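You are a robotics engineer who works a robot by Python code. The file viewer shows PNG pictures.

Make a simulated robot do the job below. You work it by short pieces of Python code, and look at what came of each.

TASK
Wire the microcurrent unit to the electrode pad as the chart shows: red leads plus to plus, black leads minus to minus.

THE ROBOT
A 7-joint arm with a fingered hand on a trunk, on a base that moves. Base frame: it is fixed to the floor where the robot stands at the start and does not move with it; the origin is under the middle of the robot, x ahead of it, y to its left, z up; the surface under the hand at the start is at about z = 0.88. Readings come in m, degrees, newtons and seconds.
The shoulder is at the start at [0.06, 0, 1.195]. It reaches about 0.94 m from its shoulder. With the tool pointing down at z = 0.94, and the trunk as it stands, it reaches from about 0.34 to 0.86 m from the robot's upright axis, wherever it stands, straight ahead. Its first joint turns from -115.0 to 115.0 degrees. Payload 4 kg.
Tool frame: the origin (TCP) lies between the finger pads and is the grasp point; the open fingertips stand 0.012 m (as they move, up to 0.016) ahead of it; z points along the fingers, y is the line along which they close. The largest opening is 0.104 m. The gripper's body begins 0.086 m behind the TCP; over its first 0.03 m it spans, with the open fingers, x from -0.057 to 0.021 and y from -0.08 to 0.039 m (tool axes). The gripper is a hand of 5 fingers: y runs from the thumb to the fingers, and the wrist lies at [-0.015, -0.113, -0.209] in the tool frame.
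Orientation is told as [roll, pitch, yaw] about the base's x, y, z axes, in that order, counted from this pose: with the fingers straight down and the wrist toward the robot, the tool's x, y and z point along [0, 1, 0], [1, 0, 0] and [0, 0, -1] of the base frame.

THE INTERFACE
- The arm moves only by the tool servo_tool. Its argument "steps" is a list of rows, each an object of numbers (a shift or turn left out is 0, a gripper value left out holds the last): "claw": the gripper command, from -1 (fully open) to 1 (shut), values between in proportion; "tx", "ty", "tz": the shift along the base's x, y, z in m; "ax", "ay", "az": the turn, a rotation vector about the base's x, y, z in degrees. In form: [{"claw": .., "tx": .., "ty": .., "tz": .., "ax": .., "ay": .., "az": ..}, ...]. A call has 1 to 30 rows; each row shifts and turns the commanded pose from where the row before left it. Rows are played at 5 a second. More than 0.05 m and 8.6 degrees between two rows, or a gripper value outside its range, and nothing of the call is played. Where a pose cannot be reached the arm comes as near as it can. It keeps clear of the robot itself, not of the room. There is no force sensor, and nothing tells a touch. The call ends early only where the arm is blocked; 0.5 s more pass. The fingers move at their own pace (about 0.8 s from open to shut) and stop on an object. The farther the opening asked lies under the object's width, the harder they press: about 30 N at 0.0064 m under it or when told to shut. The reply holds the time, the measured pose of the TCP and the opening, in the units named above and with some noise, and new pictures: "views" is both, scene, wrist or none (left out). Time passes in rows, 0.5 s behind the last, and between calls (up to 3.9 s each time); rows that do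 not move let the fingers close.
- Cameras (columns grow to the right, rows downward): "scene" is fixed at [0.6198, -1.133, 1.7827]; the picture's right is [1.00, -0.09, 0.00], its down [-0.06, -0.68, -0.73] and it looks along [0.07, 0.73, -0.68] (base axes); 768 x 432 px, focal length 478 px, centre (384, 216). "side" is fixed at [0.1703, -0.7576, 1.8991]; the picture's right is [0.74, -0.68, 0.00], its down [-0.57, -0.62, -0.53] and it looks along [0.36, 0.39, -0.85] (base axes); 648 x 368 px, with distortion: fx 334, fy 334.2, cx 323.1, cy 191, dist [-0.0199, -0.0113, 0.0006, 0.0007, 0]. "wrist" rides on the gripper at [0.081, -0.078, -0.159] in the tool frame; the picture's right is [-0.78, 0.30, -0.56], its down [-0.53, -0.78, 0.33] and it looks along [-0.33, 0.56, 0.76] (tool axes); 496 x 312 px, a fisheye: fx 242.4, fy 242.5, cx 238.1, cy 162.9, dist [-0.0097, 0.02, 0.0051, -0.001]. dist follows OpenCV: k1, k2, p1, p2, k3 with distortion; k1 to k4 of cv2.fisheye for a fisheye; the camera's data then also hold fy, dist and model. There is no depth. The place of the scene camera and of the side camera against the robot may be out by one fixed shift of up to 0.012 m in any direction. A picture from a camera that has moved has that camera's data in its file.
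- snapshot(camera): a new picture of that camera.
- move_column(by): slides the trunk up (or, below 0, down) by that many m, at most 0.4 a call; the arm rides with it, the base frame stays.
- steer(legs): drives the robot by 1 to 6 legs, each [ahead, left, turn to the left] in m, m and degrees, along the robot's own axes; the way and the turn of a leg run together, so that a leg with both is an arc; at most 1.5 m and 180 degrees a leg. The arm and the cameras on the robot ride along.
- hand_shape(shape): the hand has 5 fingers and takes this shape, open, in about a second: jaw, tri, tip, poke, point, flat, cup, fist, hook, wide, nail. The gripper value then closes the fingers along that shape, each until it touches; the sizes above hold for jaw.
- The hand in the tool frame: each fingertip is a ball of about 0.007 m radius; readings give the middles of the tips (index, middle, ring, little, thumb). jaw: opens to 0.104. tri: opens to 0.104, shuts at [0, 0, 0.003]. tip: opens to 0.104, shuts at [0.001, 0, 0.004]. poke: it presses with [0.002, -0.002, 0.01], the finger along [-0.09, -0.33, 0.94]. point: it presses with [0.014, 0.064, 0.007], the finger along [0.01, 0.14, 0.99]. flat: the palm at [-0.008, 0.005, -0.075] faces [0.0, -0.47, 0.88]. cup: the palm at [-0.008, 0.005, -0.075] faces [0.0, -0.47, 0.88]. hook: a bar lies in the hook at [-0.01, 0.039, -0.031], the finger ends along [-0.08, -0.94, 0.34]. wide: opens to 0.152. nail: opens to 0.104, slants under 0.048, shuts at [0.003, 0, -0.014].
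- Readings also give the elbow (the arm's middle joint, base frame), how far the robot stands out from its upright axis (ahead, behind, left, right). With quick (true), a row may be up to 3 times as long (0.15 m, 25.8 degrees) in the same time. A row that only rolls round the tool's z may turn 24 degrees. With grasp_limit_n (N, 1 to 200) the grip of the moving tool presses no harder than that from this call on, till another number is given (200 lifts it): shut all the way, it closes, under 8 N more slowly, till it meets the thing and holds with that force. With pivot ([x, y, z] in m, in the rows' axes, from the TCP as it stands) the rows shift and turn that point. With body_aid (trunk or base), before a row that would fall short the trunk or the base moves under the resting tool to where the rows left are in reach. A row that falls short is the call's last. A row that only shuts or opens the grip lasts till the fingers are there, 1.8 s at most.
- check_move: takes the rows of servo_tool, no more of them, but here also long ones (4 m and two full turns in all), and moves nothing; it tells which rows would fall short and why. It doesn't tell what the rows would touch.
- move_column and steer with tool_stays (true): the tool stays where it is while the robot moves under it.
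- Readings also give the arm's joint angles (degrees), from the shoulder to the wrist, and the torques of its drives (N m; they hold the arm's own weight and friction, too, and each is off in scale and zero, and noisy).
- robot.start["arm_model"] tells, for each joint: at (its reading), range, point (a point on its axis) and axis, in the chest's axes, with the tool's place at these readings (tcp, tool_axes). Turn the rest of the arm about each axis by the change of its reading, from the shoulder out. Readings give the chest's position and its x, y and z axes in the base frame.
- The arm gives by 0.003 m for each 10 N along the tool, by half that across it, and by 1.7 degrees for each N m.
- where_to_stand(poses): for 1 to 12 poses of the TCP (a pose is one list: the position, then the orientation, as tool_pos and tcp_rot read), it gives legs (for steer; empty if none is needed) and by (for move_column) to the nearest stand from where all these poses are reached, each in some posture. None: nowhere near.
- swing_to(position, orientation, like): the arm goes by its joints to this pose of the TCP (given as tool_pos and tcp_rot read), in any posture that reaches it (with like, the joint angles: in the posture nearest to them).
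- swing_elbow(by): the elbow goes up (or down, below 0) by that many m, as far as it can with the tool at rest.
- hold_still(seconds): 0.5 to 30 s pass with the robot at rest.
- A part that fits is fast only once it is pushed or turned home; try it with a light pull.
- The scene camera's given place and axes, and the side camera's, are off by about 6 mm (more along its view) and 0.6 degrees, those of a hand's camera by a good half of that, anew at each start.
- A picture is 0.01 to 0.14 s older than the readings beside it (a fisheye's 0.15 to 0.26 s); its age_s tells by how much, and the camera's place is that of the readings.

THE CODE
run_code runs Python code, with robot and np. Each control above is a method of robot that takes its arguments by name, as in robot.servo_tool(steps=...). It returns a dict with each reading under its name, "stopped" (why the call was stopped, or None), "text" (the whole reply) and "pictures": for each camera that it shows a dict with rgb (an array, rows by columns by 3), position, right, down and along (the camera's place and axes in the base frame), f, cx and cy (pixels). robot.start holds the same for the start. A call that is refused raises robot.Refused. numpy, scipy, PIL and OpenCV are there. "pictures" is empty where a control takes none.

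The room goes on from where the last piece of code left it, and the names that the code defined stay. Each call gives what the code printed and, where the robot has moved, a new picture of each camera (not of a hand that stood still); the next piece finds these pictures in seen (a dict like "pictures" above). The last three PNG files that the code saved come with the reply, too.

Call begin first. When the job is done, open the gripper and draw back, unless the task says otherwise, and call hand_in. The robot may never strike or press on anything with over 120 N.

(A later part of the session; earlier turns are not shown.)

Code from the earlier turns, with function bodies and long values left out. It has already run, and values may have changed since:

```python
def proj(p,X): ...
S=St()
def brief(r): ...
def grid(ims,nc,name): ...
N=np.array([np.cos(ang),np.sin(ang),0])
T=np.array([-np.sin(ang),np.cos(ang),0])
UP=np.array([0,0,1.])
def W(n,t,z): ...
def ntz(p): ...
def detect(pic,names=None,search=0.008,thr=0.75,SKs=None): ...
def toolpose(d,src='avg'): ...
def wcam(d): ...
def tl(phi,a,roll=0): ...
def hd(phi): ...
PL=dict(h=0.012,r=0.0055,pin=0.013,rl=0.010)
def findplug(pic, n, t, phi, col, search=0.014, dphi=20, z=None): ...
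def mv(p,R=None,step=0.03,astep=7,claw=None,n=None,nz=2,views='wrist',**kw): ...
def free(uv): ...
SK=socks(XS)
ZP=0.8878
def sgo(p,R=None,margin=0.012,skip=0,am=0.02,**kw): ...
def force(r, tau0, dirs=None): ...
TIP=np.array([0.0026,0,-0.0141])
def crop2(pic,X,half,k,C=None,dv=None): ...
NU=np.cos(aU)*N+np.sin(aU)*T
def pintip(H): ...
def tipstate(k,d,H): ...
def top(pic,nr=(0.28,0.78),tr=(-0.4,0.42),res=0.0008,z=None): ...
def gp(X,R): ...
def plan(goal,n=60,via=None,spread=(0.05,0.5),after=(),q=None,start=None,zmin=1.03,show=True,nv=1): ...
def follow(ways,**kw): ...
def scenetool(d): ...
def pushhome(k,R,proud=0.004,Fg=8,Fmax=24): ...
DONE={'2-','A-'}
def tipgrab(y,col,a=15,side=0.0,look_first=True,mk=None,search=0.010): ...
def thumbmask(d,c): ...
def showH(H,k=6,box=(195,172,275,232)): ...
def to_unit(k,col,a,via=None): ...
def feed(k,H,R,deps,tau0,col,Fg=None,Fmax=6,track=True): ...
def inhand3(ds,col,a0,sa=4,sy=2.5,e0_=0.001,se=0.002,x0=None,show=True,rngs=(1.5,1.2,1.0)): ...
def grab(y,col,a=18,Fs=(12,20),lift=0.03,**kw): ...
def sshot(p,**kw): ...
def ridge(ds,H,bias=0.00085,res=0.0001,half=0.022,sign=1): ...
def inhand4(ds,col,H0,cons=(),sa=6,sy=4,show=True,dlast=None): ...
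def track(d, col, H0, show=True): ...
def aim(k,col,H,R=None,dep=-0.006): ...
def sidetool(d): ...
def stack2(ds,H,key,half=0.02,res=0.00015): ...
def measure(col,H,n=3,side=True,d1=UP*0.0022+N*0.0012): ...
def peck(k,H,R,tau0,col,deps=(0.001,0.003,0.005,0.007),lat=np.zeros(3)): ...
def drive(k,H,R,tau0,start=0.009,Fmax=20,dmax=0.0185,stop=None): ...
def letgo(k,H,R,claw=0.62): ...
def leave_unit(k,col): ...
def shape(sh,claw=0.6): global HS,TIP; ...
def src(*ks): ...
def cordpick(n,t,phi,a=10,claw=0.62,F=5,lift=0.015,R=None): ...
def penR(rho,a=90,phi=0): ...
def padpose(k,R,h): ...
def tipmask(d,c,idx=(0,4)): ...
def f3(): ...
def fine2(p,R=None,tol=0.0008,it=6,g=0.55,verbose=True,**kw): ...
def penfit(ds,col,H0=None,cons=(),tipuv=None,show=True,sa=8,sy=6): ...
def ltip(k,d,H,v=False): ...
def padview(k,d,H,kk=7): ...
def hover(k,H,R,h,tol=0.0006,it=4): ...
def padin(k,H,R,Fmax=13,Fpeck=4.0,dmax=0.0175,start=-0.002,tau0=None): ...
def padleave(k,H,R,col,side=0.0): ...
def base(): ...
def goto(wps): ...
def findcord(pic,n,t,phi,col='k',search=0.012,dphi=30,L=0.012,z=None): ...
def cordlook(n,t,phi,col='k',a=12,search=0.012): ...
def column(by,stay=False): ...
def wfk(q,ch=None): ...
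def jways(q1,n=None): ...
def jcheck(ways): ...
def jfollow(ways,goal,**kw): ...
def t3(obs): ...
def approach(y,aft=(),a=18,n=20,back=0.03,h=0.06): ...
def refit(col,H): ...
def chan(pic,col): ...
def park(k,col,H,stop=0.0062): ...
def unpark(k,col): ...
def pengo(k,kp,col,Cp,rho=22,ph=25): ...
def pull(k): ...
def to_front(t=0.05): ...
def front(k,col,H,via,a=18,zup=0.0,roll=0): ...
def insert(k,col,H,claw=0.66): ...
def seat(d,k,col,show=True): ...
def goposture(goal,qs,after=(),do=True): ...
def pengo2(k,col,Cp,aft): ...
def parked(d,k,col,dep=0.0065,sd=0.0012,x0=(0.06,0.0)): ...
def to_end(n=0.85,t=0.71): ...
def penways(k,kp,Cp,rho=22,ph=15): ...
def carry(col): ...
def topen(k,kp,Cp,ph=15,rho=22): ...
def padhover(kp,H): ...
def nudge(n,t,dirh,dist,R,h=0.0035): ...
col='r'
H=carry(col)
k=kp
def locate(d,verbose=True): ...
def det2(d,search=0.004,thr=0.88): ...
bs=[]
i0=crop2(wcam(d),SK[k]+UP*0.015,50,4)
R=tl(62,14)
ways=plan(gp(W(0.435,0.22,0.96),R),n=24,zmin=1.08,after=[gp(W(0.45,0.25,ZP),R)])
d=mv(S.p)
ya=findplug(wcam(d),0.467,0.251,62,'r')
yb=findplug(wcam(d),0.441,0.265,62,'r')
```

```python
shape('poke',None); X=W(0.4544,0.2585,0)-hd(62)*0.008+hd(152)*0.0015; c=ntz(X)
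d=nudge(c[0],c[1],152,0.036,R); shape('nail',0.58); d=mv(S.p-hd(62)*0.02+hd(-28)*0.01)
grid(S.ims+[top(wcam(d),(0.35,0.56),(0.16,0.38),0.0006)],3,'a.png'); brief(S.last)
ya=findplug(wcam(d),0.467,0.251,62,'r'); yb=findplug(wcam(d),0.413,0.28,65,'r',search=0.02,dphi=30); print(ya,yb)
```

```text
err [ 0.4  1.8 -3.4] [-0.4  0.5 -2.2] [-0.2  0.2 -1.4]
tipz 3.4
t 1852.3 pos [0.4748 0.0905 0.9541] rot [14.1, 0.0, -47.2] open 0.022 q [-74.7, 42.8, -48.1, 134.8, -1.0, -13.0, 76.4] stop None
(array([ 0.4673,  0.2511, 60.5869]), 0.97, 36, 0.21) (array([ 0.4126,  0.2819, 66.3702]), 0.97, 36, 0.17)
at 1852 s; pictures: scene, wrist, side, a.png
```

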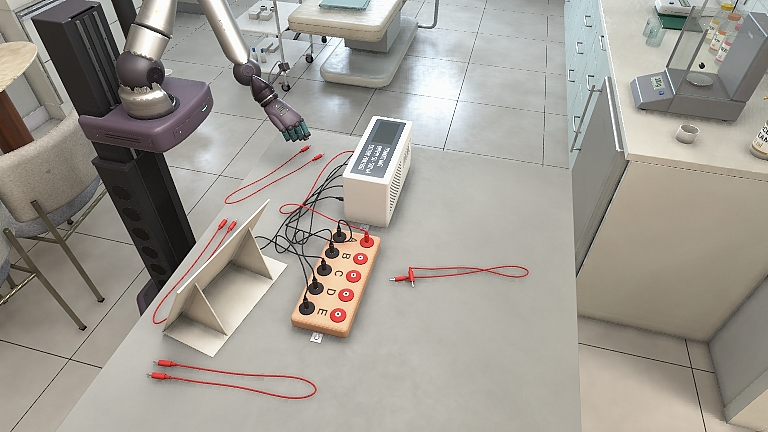

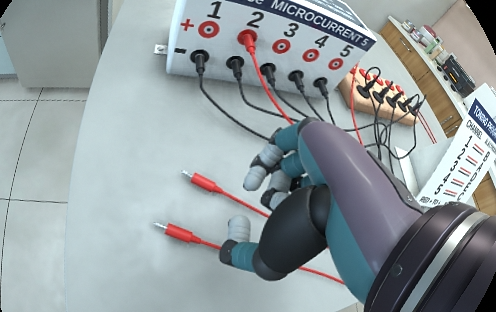

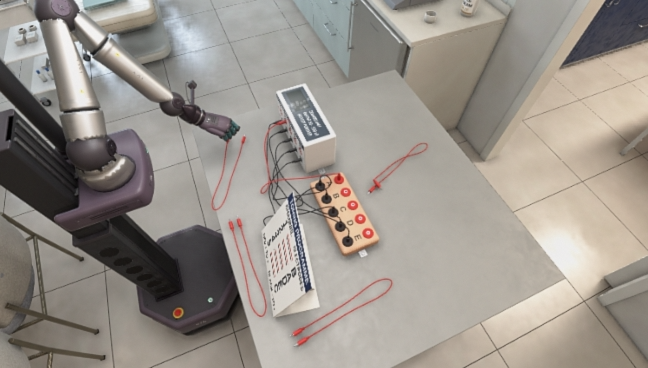

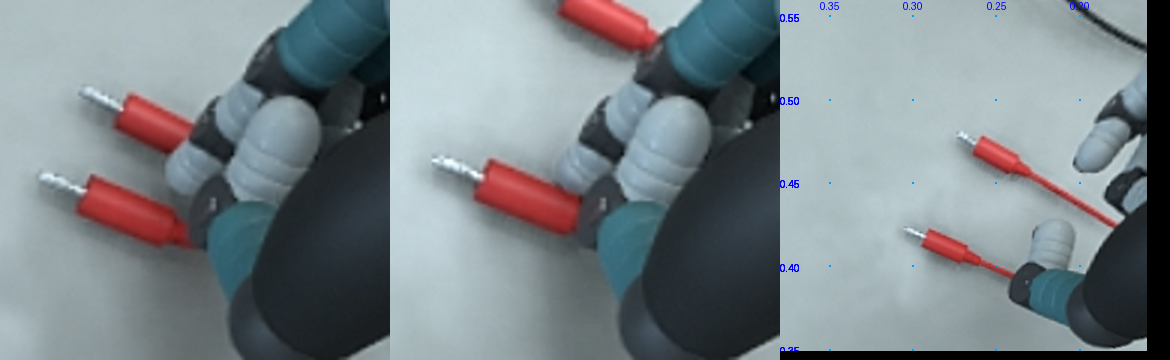

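```python
def front2(k,col,H,roll=0,zup=0.0):
    X=S.p+S.R@TIP; sgo(S.p+UP*(0.98-X[2]),margin=0.003,step=0.02)
    goal=gp(SK[k]-N*0.10+UP*0.05,tl(8,18)); aft=[gp(SK[k]-N*0.062,tl(0,18)),gp(SK[k]-N*0.015,tl(0,18))]
    ways=plan(goal,n=24,spread=(0.03,0.3),zmin=1.02,after=aft); follow(ways,step=0.025); S.off=np.zeros(3)
    return front(k,col,H,[],zup=zup,roll=roll)
k='1+'; y=ya[0]; d,H=grab(y,col); H=front2(k,col,H,roll=-3)
```

```text
plug [ 0.4668  0.2511 60.9555] 0.97 36 0.19
down z/F 2.8/-0.9 0.8/-0.9 0.6/0.9 0.2/0.4 -0.1/2.0 err [-0.1 -0.2 -0.1]
open 0.0079 idx [0.0043, 0.0088, -0.0137] thb [0.0021, -0.0125, -0.0164] z -0.9
open 0.0059 idx [0.0038, 0.0075, -0.0141] thb [0.0021, -0.0131, -0.0147]
inhand s 1.2 y 0.5 e 1.0 a 20.1 yaw -2.6 n 27 rms 0.18 tip [28.9 -3.7 -3.9] open 0.0059
  45 [-61.  74. -60.  75.  20.  55. 114.] margin 27 clear 0.114 err 0.0000 elbow 0.09 L 1.2
  45 [-60.  74. -59.  75.  19.  54. 115.] margin 28 clear 0.114 err 0.0000 elbow 0.10 L 1.3
  45 [-60.  73. -58.  75.  17.  54. 116.] margin 28 clear 0.114 err 0.0000 elbow 0.10 L 1.4
t 1868.7 pos [0.588  0.0599 1.0076] rot [17.9, -0.1, -101.3] open 0.0058 q [-75.3, 59.7, -62.2, 98.4, 13.4, 44.6, 109.5] stop None
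  track dC [0.3 0.2 0.1] da -0.3 dyaw 1.1 n 27 rms 0.34 dtip [ 0.4  0.7 -0.1]
  track dC [-0. -0.  0.] da -0.1 dyaw 0.4 n 27 rms 0.33 dtip [-0.   0.1 -0. ]
  ridge [(np.float64(-0.2), 28), (np.float64(0.5), 50)]
fused C [  3.8  -2.2 -12.6] e 1.9 a 17.8 yaw -1.4 sc 0.988 n 27 rms 0.29 tip [29.3 -2.8 -4.5] [ 0.6  0.2 -0.5 -0.3 -0.1  0.8 -0.6]
  ridge [(np.float64(-0.3), 25), (np.float64(0.3), 51)]
fused C [  3.8  -2.2 -12.7] e 1.8 a 17.5 yaw -1.6 sc 0.988 n 27 rms 0.31 tip [29.4 -2.9 -4.7] [ 0.6  0.2 -0.1 -0.4 -0.1  0.5 -0.1]
open 5.8 idx [  3.8   7.5 -14.1] mid [ -9.9  -2.  -59.2] thb [  3.1 -13.3 -15.4]
t 1873.2 pos [0.5977 0.0528 0.9606] rot [20.1, -2.9, -111.9] open 0.0058 q [-72.3, 70.4, -61.0, 90.7, 16.9, 51.2, 120.7] stop None
at 1873 s; pictures: scene, wrist, side, a.png, b.png
```

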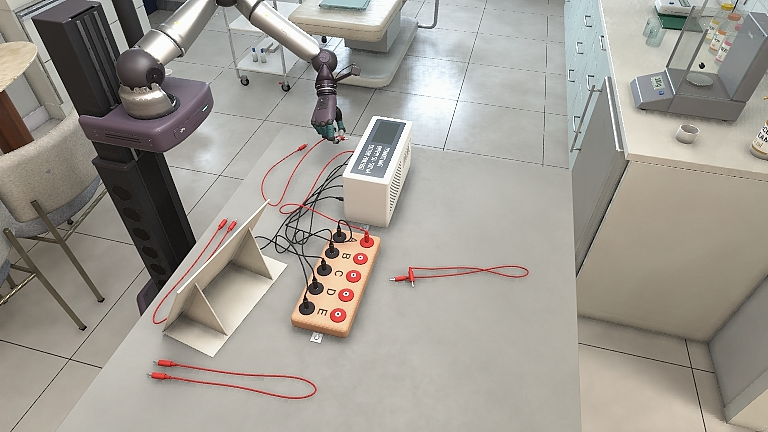

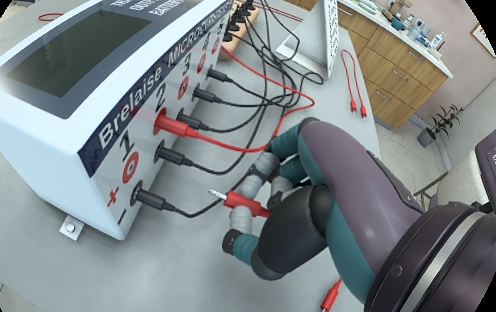

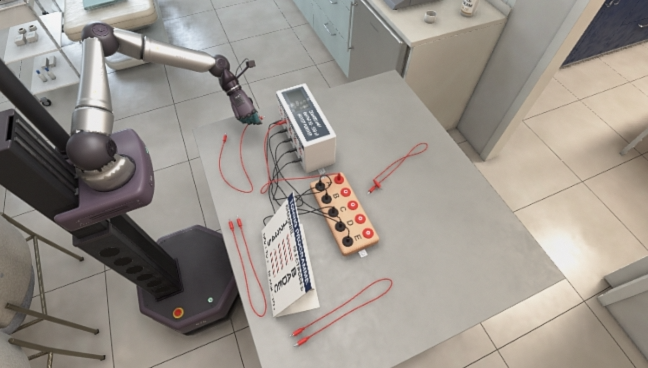

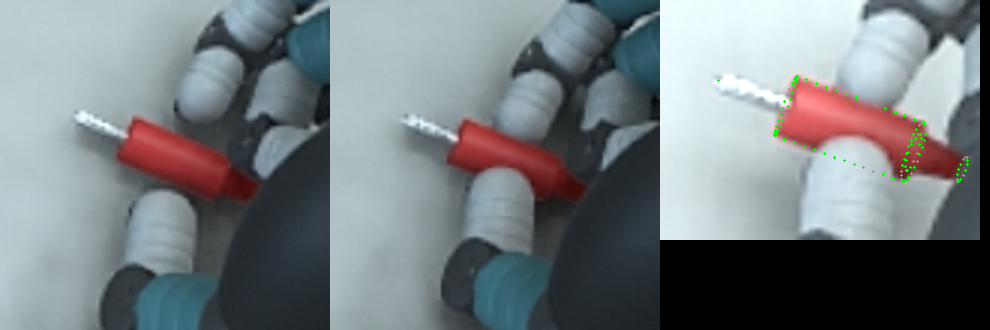

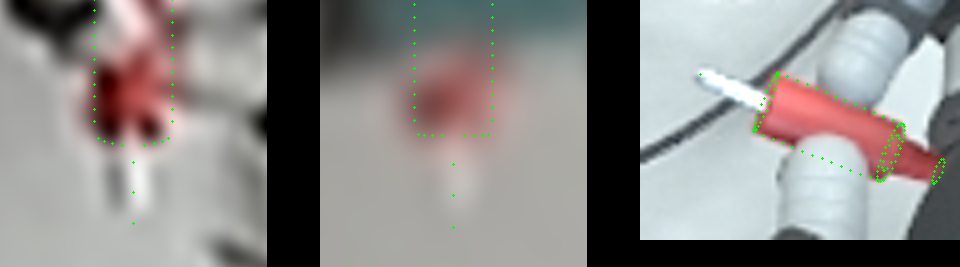

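```python
def insert(k,col,H,claw=0.68):
    if not park(k,col,H): print('NOT IN'); return False
    H,R,tau0=S.HR; dep=(S.p-S.off+R@pintip(H)-SK[k])@NU
    d=drive(k,H,R,tau0,start=dep+0.002,Fmax=13.5,dmax=0.0175)
    if S.z<0.0128: print('SHORT'); return False
    letgo(k,H,R,claw); g=leave_unit(k,'v' if col=='k' else col); DONE.add(k); return True
if insert(k,col,H):
    y=np.array([0.41,0.285,68.0]); sgo(S.p+UP*0.03-N*0.03,margin=0.003)
    approach(y,[gp(W(0.42,0.27,0.98),tl(68,18)),gp(SK['5+']-N*0.1+UP*0.05,tl(8,18))],back=0.04,h=0.07); d=mv(S.p); y,sc,nn,e=findplug(wcam(d),*y,col,search=0.025,dphi=30); print(y,sc,nn,e)
```

```text
clear {'table': 0.083, 'unit': 0.008, 'pad': 0.267, 'chart': 0.383, 'chartback': 0.423}
  track dC [0.4 0.1 0.2] da 0.2 dyaw -4.9 n 27 rms 0.43 dtip [ 0.2 -2.2  0.2]
aim [-2.7 -1.1 -0. ]
[ 1.1 -2.3 -0.2]/0.6 [ 2.8 -0.3 -0.4]/1.8 [ 4.6 -0.1 -0.7]/2.6 [ 5.  -0.1 -0.7]/4.2 [ 6.1 -1.  -1. ]/5.6 [ 6.  -0.3  0.2]/7.0 [ 9.1  1.1 -0.3]/6.3 open 4.4 idx [  4.2   7.2 -14.4] mid [ -9.9  -2.  -59.2] thb [  2.  -12.5 -14.3]
drive 8.8/9.3 9.2/11.8 9.9/13.7(lat 3) open 0.0048
SHORT
at 1889 s; pictures: scene, wrist, side, b.png
```

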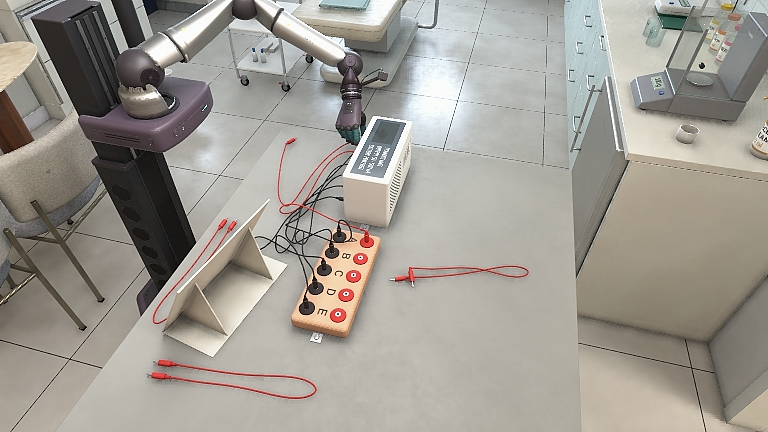

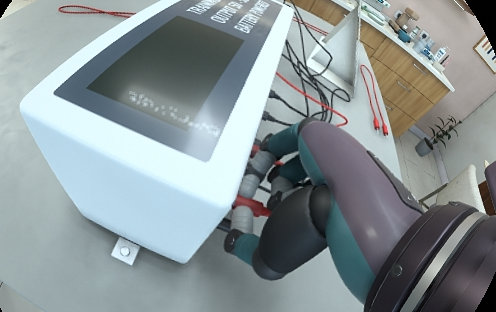

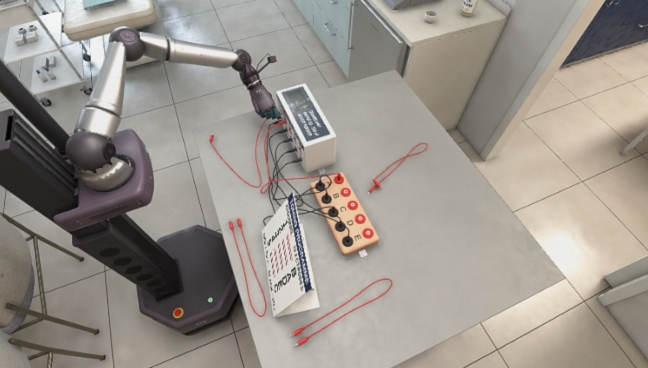

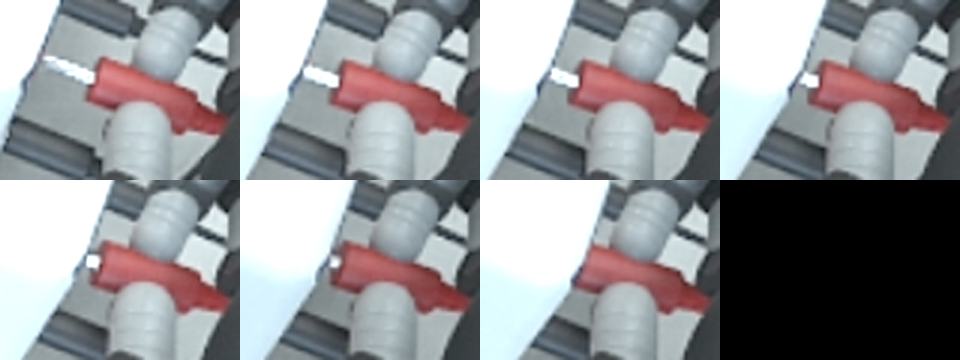

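```python
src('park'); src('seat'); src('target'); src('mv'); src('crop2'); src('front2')
d=mv(S.p,nz=1)
H,R,tau0=S.HR
print('F',force(S.last,tau0), S.last['opening'])
crop2(wcam(d),SK['1+']-NU*0.01,40,5,SK['1+'],NU).save('a.png')
```

```text
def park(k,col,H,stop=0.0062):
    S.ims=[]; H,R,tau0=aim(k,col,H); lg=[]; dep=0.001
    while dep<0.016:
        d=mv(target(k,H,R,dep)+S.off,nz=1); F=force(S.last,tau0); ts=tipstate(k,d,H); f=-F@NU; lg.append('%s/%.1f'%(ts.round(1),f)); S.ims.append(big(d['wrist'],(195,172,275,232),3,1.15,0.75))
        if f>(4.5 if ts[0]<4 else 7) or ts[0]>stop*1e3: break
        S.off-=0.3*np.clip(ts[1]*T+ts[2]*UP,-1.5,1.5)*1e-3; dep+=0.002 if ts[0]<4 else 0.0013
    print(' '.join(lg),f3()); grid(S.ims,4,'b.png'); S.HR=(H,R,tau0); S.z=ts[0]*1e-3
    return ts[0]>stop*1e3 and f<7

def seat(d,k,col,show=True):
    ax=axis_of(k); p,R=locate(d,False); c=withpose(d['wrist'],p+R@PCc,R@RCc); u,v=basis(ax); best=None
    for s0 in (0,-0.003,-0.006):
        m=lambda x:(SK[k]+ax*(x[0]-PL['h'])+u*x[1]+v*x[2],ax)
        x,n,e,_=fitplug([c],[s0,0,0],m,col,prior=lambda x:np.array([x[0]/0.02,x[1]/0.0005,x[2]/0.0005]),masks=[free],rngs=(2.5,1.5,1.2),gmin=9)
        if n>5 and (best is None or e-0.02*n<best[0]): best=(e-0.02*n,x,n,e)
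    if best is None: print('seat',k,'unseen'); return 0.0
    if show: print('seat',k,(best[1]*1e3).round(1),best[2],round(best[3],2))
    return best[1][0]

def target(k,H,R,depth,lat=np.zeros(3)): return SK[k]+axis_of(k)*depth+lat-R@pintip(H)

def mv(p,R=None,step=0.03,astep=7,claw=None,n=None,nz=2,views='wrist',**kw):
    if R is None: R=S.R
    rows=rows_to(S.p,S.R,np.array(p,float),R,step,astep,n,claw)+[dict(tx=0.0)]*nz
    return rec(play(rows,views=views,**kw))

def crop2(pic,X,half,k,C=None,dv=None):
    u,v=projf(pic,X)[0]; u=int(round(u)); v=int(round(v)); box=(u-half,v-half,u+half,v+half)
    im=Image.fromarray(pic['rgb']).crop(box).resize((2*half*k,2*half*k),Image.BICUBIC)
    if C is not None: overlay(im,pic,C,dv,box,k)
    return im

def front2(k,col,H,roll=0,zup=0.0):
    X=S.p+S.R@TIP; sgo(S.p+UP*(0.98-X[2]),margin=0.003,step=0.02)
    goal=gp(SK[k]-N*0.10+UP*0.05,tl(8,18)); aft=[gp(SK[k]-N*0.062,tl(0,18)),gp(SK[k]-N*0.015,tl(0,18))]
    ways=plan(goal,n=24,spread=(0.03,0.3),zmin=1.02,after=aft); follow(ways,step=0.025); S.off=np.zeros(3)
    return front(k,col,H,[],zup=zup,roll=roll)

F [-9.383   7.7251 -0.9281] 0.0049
at 1893 s; pictures: scene, wrist, side, a.png
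```

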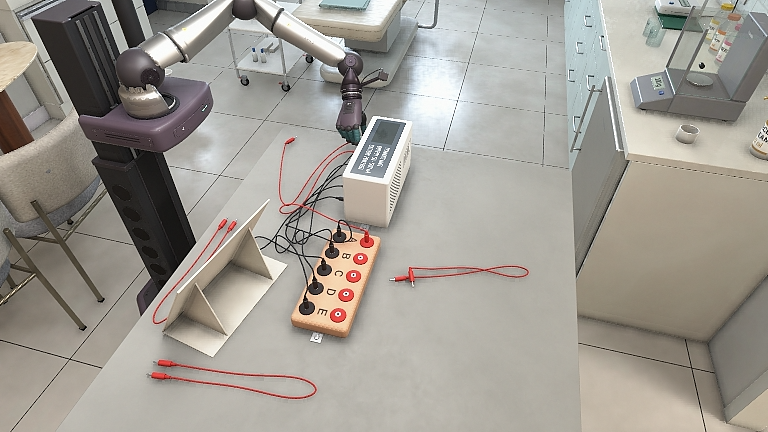

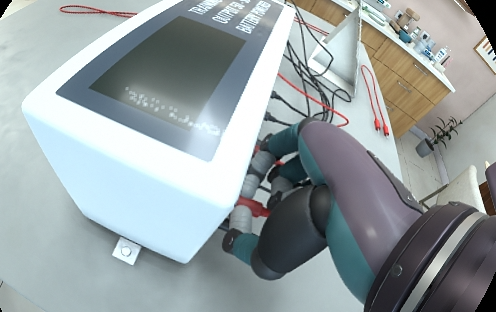

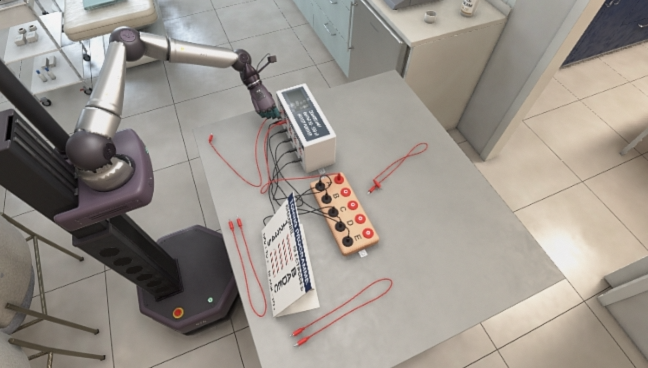

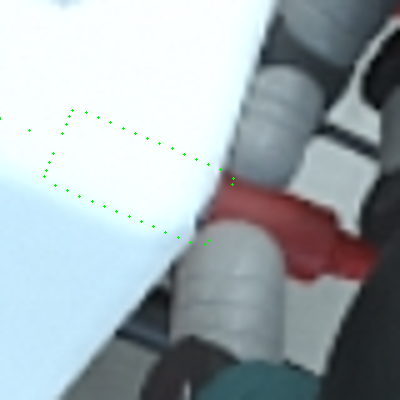

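```python
F=force(S.last,tau0); print(N,T,NU,F@NU,F@T,F[2]); 
p,Rm=toolpose(d); print((p+Rm@pintip(H)-SK[k])@NU, H)
print(tipstate(k,d,H)); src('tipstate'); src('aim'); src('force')
```

```text
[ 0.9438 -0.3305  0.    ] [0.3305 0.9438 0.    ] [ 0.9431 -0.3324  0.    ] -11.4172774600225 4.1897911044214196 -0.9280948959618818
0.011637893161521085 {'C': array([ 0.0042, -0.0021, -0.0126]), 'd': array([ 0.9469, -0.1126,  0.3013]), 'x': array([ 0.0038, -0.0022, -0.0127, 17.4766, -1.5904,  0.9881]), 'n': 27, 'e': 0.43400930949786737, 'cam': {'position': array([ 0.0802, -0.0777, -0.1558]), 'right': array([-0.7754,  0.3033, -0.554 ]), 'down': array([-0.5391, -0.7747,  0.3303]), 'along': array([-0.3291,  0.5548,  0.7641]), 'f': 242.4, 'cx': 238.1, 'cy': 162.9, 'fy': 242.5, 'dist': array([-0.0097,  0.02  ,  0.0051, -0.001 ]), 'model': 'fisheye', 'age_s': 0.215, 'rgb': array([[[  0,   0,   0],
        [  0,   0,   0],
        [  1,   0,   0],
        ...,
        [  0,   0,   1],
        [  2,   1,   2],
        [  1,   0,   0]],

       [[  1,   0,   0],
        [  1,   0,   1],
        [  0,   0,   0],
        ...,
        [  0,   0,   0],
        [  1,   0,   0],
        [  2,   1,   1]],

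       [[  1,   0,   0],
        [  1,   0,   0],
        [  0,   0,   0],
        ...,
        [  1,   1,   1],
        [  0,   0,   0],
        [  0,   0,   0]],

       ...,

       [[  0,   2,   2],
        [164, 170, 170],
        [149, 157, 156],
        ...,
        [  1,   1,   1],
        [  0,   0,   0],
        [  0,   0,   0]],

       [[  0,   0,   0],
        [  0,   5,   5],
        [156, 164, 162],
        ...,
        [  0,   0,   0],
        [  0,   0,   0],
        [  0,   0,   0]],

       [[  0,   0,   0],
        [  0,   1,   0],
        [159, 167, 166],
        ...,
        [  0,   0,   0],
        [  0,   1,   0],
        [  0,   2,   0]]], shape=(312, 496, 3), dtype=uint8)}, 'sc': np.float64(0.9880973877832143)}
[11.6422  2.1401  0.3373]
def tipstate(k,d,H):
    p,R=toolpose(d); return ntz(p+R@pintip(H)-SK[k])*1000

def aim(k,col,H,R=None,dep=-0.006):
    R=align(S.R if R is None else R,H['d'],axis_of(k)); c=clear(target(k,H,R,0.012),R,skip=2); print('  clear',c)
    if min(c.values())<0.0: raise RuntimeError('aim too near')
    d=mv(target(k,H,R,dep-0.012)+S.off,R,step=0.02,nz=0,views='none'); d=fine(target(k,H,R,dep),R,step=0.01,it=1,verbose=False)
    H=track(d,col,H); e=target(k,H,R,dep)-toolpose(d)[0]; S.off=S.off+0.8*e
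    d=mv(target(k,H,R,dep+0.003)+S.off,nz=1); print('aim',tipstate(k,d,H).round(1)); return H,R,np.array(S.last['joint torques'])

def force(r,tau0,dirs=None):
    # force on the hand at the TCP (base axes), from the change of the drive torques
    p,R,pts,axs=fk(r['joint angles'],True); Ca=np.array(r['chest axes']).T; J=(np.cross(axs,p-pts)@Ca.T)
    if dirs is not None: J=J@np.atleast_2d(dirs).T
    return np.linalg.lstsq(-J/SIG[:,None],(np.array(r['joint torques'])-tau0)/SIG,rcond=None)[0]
at 1893 s; pictures: none, as the robot has not moved
```

```python
dep=(S.p-S.off+R@pintip(H)-SK[k])@NU; print(dep)
d=drive(k,H,R,tau0,start=dep+0.0015,Fmax=16,dmax=0.0175)
d=mv(S.p,nz=1); F=force(S.last,tau0); print(F@NU,F@T,F[2],tipstate(k,d,H),S.last['opening'])
crop2(wcam(d),SK['1+']-NU*0.01,40,5,SK['1+']-NU*PL['h'],NU).save('a.png')
```

```text
0.016200000000000034
drive 14.9/7.6(lat 4) 15.2/10.8(lat 5) 15.1/13.7(lat 5) 19.3/11.3(lat 6) open 0.005
-10.884917710327432 5.050829763977284 0.06684693896842116 [19.2921  1.7679 -0.0687] 0.0049
at 1896 s; pictures: scene, wrist, side, a.png
```

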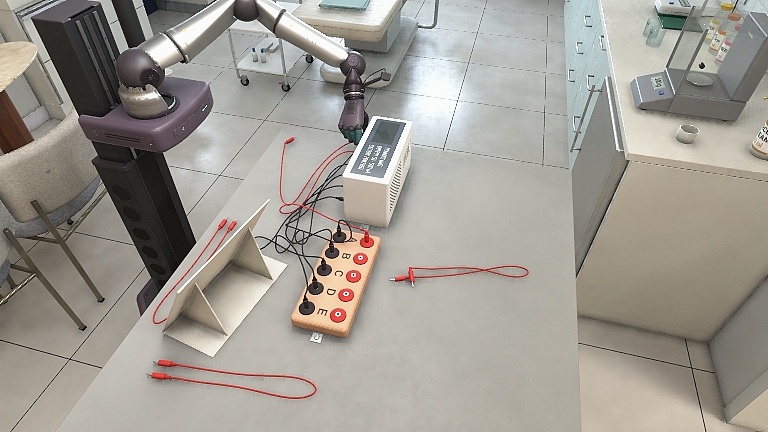

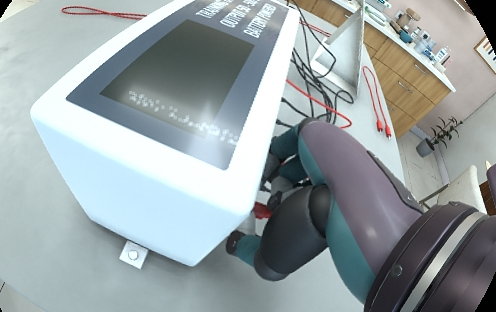

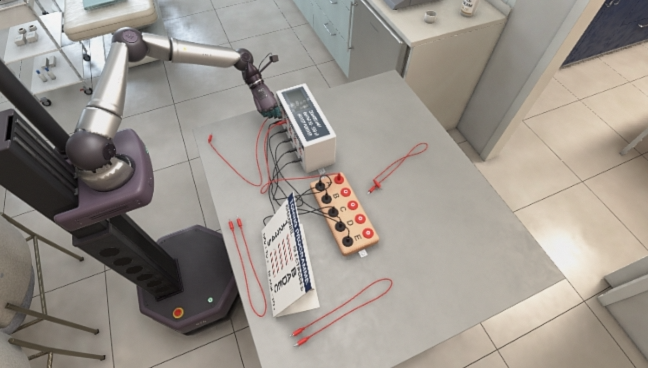

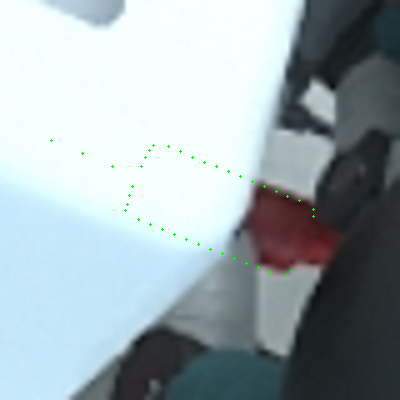

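```python
letgo(k,H,R,0.68); g=leave_unit(k,col); print(g); DONE.add('1+')
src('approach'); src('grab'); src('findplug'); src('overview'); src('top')
```

```text
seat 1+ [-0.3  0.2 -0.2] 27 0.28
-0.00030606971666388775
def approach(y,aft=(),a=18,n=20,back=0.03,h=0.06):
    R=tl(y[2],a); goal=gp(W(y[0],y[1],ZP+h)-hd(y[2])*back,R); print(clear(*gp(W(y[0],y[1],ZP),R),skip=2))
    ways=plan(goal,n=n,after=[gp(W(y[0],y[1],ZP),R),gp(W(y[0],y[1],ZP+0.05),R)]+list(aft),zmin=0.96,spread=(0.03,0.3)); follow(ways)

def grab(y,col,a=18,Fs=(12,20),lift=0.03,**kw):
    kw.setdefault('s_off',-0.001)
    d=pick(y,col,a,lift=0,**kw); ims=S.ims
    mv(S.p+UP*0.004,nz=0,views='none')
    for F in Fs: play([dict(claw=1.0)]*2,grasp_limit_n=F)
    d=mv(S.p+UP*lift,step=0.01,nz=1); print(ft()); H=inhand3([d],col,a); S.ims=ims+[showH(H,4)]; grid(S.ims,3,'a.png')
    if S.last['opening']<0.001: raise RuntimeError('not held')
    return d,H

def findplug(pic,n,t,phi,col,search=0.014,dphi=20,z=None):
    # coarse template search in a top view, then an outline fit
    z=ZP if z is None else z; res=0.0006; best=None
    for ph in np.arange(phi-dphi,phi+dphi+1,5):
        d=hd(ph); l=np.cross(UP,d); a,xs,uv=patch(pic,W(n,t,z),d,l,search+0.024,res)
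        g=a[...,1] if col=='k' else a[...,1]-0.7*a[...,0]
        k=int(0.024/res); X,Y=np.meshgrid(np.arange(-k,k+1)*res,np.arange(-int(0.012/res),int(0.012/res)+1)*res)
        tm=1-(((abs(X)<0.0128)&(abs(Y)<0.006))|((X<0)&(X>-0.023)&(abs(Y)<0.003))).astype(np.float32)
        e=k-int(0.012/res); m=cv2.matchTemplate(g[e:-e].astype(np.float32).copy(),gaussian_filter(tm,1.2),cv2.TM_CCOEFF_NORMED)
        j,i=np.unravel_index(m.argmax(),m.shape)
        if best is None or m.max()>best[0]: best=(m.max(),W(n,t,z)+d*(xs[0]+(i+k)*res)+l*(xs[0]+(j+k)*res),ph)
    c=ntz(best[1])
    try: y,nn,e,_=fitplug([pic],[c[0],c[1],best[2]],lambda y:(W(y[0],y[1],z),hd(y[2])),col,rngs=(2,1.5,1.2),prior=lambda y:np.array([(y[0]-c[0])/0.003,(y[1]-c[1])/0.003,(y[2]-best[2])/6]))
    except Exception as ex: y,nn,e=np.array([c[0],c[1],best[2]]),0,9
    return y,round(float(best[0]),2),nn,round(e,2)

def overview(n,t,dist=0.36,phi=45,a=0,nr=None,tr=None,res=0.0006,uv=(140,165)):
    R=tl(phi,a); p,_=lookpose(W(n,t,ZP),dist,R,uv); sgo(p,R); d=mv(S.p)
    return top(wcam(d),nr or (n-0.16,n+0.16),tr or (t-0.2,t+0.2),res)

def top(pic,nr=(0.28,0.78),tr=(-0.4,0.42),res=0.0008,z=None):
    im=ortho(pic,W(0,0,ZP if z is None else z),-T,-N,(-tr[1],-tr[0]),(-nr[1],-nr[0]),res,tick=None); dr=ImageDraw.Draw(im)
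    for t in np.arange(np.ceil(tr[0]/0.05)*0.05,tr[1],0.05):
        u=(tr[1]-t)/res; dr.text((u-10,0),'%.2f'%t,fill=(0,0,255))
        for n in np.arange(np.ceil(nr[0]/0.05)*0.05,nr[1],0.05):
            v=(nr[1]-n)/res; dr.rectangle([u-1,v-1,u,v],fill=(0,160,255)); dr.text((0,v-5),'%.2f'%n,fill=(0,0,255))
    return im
at 1903 s; pictures: scene, wrist, side, a.png
```

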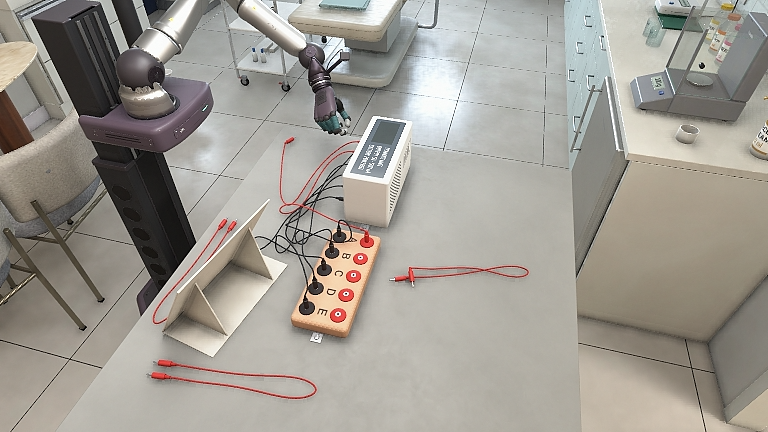

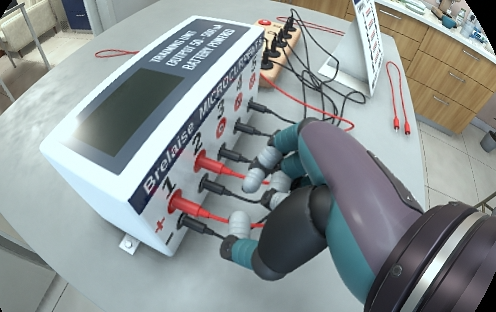

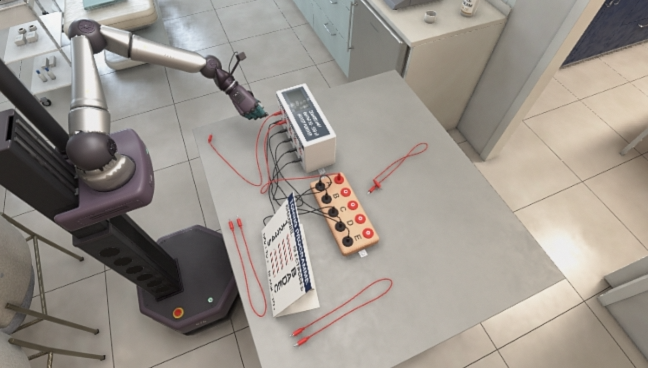

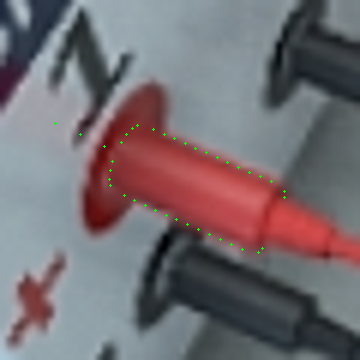

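```python
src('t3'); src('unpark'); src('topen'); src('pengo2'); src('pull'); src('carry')
top(seen['scene'],(0.25,0.7),(-0.1,0.45),0.0008).save('a.png')
top(seen['side'],(0.25,0.7),(-0.1,0.45),0.0008).save('b.png')
```

```text
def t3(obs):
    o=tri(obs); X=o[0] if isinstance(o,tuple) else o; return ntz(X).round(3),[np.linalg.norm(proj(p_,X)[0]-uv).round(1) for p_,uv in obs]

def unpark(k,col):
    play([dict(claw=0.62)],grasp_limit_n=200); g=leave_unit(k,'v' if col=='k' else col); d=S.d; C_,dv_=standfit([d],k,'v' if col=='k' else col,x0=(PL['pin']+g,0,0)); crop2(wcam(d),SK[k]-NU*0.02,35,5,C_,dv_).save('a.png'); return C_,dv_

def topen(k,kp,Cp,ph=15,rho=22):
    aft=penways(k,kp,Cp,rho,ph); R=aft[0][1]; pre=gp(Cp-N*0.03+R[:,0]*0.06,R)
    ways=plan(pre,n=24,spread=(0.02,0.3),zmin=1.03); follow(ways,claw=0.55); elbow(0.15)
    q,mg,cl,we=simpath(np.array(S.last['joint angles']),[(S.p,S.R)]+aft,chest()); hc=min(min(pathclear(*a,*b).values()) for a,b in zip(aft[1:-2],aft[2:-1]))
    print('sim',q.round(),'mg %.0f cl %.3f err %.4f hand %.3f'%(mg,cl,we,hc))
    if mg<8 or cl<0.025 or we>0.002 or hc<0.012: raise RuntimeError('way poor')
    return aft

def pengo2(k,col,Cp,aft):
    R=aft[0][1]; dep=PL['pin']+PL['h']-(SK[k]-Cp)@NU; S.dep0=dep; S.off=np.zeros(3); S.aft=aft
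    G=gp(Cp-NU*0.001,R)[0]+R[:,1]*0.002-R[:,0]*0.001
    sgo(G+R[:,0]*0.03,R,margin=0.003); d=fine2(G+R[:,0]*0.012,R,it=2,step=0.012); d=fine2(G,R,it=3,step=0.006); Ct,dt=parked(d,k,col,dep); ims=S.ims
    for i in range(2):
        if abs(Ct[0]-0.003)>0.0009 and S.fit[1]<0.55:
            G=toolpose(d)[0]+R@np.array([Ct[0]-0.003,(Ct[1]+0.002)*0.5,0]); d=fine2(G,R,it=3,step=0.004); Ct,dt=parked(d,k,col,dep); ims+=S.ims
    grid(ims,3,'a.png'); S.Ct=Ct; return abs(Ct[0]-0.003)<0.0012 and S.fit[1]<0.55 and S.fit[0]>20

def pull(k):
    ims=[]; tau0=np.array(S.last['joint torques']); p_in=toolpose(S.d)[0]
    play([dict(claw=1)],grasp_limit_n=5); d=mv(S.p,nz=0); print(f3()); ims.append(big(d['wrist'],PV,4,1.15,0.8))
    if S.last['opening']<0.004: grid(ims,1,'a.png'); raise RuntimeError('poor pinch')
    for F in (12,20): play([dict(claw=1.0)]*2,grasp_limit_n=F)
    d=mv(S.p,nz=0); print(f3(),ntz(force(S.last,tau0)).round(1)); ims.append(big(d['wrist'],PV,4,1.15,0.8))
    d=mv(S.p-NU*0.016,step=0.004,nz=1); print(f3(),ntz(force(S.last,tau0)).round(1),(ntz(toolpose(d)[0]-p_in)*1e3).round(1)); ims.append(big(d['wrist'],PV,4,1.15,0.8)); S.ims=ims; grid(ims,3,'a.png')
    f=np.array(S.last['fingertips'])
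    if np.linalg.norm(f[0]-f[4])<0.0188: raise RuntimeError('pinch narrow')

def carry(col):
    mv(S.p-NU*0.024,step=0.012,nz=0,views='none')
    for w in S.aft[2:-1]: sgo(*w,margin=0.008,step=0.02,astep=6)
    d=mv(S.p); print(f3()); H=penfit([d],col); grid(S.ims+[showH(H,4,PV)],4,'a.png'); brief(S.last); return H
at 1903 s; pictures: a.png, b.png
```

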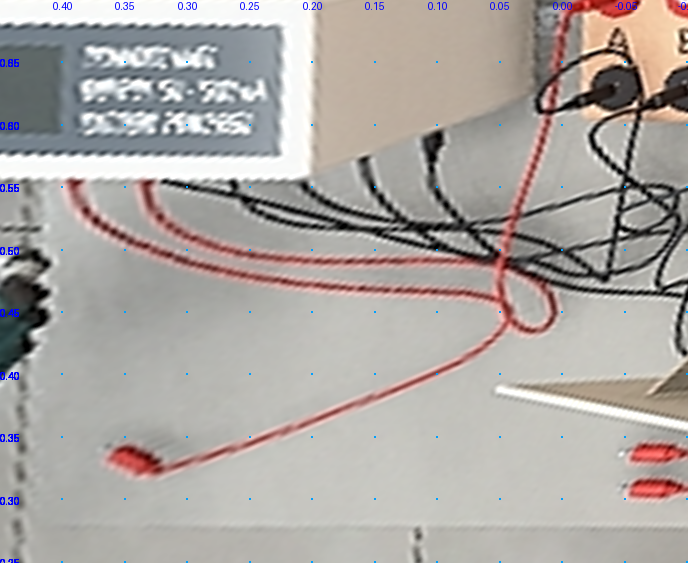

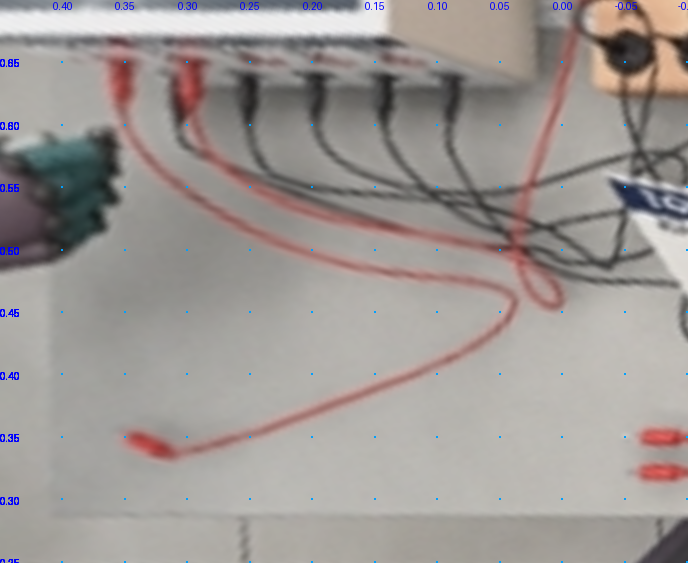

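```python
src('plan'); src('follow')
y=np.array([0.344,0.328,70.0]); k='5+'; col='r'
sgo(S.p+UP*0.04-N*0.04,margin=0.003)
aft=[gp(W(0.40,0.2,1.0),tl(40,18)),gp(SK[k]-N*0.10+UP*0.05,tl(8,18)),gp(SK[k]-N*0.015,tl(0,18))]
approach(y,aft,back=0.04,h=0.07)
d=mv(S.p); y,sc,nn,e=findplug(wcam(d),*y,'r',search=0.025,dphi=25); print(y,sc,nn,e); brief(S.last)
crop2(wcam(d),W(y[0],y[1],ZP),50,5,W(y[0],y[1],ZP),hd(y[2])).save('a.png')
```

```text
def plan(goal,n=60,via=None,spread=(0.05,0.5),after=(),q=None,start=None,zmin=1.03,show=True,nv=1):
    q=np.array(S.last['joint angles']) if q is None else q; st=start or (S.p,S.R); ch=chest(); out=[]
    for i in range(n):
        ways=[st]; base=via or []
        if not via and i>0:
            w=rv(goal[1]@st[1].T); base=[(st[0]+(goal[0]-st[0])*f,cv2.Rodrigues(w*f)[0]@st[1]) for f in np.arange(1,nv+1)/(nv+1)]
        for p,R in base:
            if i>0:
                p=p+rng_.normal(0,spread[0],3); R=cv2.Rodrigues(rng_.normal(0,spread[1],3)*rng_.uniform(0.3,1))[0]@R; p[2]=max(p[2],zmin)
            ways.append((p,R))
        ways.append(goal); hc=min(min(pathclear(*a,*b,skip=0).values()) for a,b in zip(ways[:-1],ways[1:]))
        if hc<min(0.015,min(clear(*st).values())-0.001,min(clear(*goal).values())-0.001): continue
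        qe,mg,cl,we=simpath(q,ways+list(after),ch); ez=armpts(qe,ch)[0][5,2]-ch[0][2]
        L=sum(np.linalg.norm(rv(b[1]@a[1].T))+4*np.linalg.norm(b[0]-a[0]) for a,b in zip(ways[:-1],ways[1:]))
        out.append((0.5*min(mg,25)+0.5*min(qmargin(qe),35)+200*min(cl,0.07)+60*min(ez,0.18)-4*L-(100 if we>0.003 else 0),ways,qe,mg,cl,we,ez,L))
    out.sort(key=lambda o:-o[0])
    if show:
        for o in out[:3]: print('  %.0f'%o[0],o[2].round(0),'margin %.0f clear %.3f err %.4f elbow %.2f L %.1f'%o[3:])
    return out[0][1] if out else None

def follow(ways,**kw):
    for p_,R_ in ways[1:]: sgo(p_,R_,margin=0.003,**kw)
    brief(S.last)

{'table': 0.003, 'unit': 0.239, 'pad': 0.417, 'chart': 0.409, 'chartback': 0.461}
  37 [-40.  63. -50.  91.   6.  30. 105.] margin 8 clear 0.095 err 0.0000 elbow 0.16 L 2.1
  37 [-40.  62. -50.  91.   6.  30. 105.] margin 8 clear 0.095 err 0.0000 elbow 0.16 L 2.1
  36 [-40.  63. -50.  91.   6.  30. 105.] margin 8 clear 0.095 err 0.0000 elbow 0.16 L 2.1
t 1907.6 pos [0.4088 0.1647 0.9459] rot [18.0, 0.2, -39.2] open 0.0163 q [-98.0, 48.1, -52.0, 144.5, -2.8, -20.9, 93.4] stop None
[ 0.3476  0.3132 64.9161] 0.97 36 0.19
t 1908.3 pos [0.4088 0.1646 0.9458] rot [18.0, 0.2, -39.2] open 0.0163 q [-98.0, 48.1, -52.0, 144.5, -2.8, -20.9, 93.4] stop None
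at 1908 s; pictures: scene, wrist, side, a.png
```

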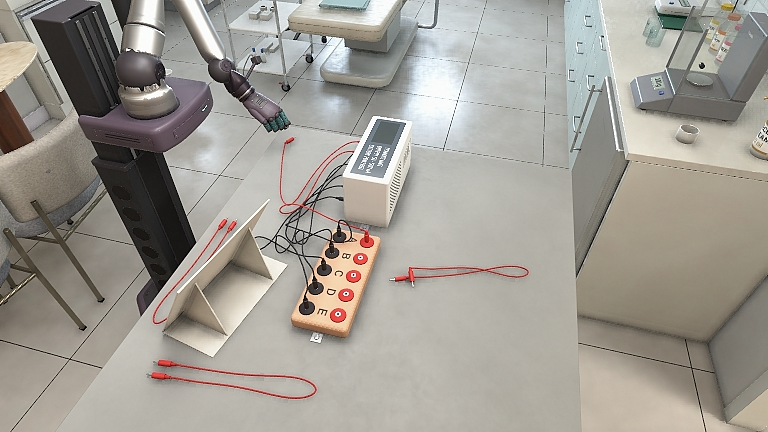

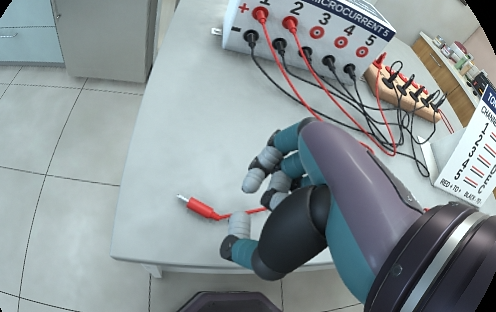

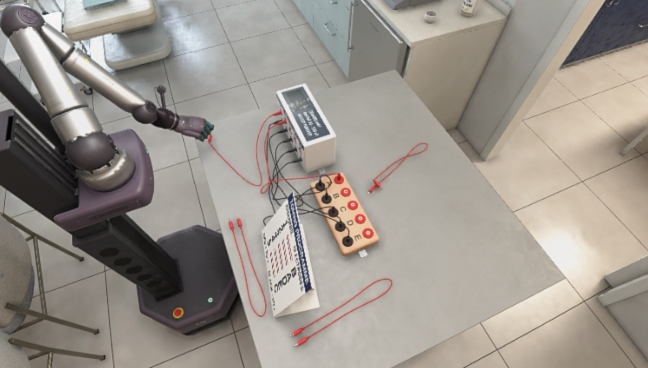

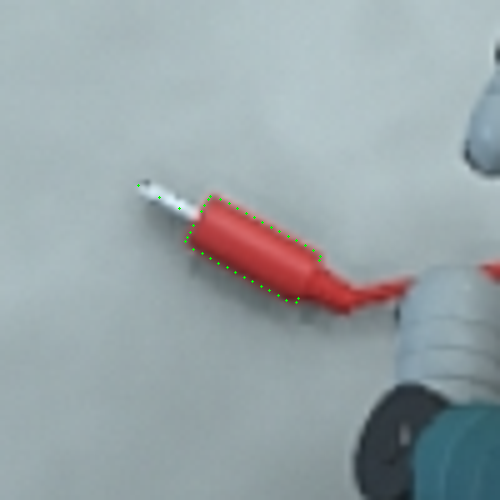

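```python
d,H=grab(y,col,search=0.015); brief(S.last); print({k_:H[k_] for k_ in ('C','d','n','e')})
```

```text
plug [ 0.3467  0.3129 64.7487] 0.97 36 0.27
down z/F 3.6/0.8 1.5/0.5 0.6/1.1 err [-0.2  0.5  0.6]
open 0.0077 idx [0.0035, 0.0105, -0.0128] thb [0.0031, -0.0125, -0.0157] z 0.5
open 0.0054 idx [0.0044, 0.0084, -0.0133] thb [0.0026, -0.012, -0.0154]
inhand s 1.2 y -0.3 e 1.2 a 20.0 yaw -2.7 n 27 rms 0.19 tip [29.4 -3.5 -3.7] open 0.0054
t 1919.7 pos [0.4313 0.1813 0.9074] rot [17.8, 0.1, -44.2] open 0.0054 q [-96.1, 57.5, -46.2, 136.5, 3.8, -16.9, 98.6] stop None
{'C': array([ 0.0043, -0.0023, -0.0128]), 'd': array([ 0.9389, -0.0464,  0.3411]), 'n': 27, 'e': 0.19489789308085528}
at 1920 s; pictures: scene, wrist, side, a.png
```

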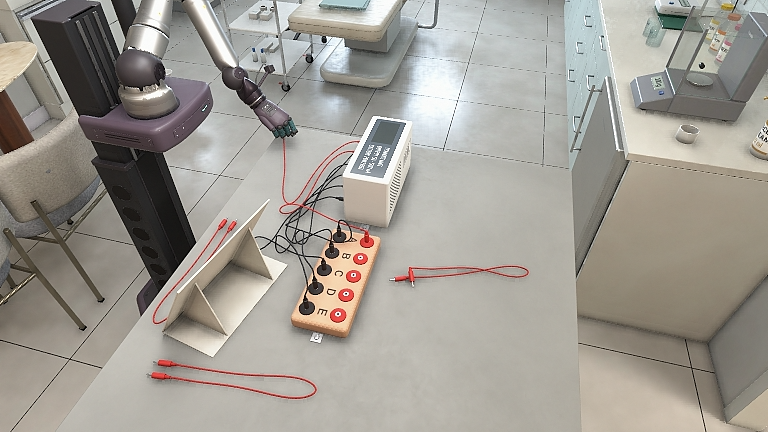

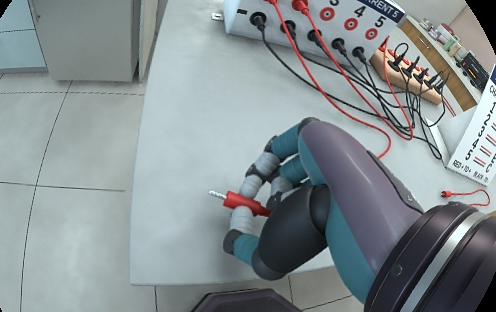

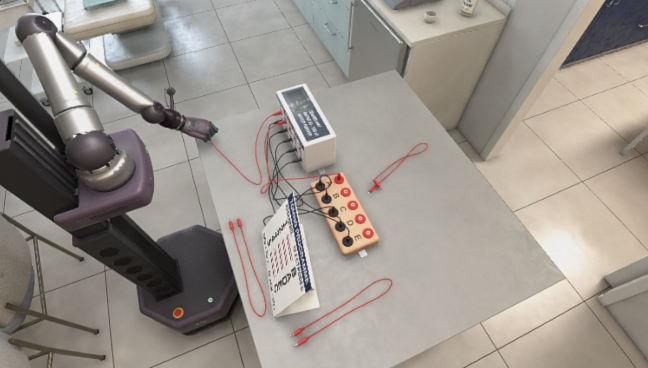

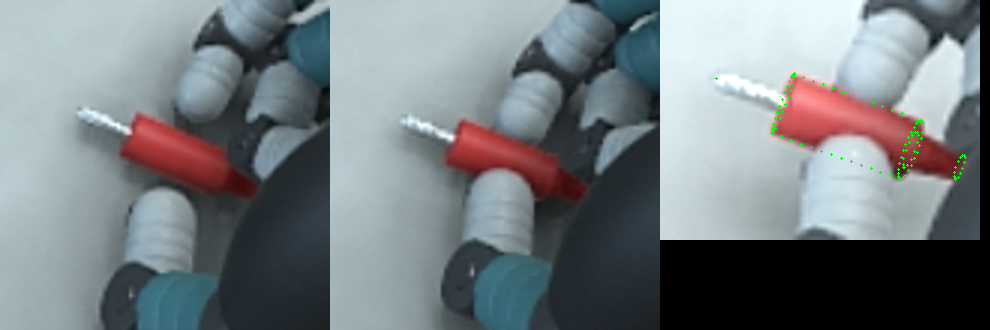

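```python
k='5+'; H=front2(k,col,H,roll=0)
```

```text
39 [-40.  63. -51.  91.   7.  31. 104.] margin 14 clear 0.095 err 0.0000 elbow 0.16 L 2.4
  38 [-40.  63. -51.  91.   7.  31. 105.] margin 14 clear 0.095 err 0.0000 elbow 0.16 L 2.4
  38 [-41.  64. -52.  91.   9.  31. 103.] margin 14 clear 0.095 err 0.0000 elbow 0.15 L 2.3
t 1925.6 pos [ 0.5189 -0.1355  1.0071] rot [18.2, 0.1, -101.0] open 0.0055 q [-50.6, 47.2, -56.4, 113.6, 0.1, 19.0, 98.5] stop None
  track dC [0.5 0.1 0.2] da -1.8 dyaw 0.2 n 27 rms 0.55 dtip [ 0.8  0.2 -0.6]
  track dC [-0.1 -0.  -0. ] da -1.0 dyaw 0.2 n 26 rms 0.50 dtip [ 0.1  0.1 -0.5]
  ridge [(np.float64(-1.4), 59), (np.float64(-2.4), 142)]
fused C [  3.8  -1.8 -11.7] e 2.6 a 18.2 yaw -0.4 sc 1.040 n 26 rms 0.26 tip [29.3 -2.  -3.3] [ 0.4  0.5  0.3 -0.1  2.5 -0.6  1.2]
  ridge [(np.float64(0.3), 56), (np.float64(-0.4), 104)]
fused C [  3.9  -1.9 -11.7] e 2.5 a 18.5 yaw -0.2 sc 1.041 n 26 rms 0.25 tip [29.3 -2.  -3.2] [ 0.3  0.5  0.1 -0.   2.6 -0.6  1.1]
open 5.5 idx [  4.4   8.4 -13.3] mid [ -8.3  -2.9 -60.1] thb [  3.9 -12.9 -15.2]
t 1929.9 pos [ 0.5276 -0.1411  0.9616] rot [19.7, 0.2, -112.1] open 0.0055 q [-49.3, 58.1, -54.4, 107.8, 7.3, 23.6, 108.1] stop None
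at 1930 s; pictures: scene, wrist, side, b.png
```

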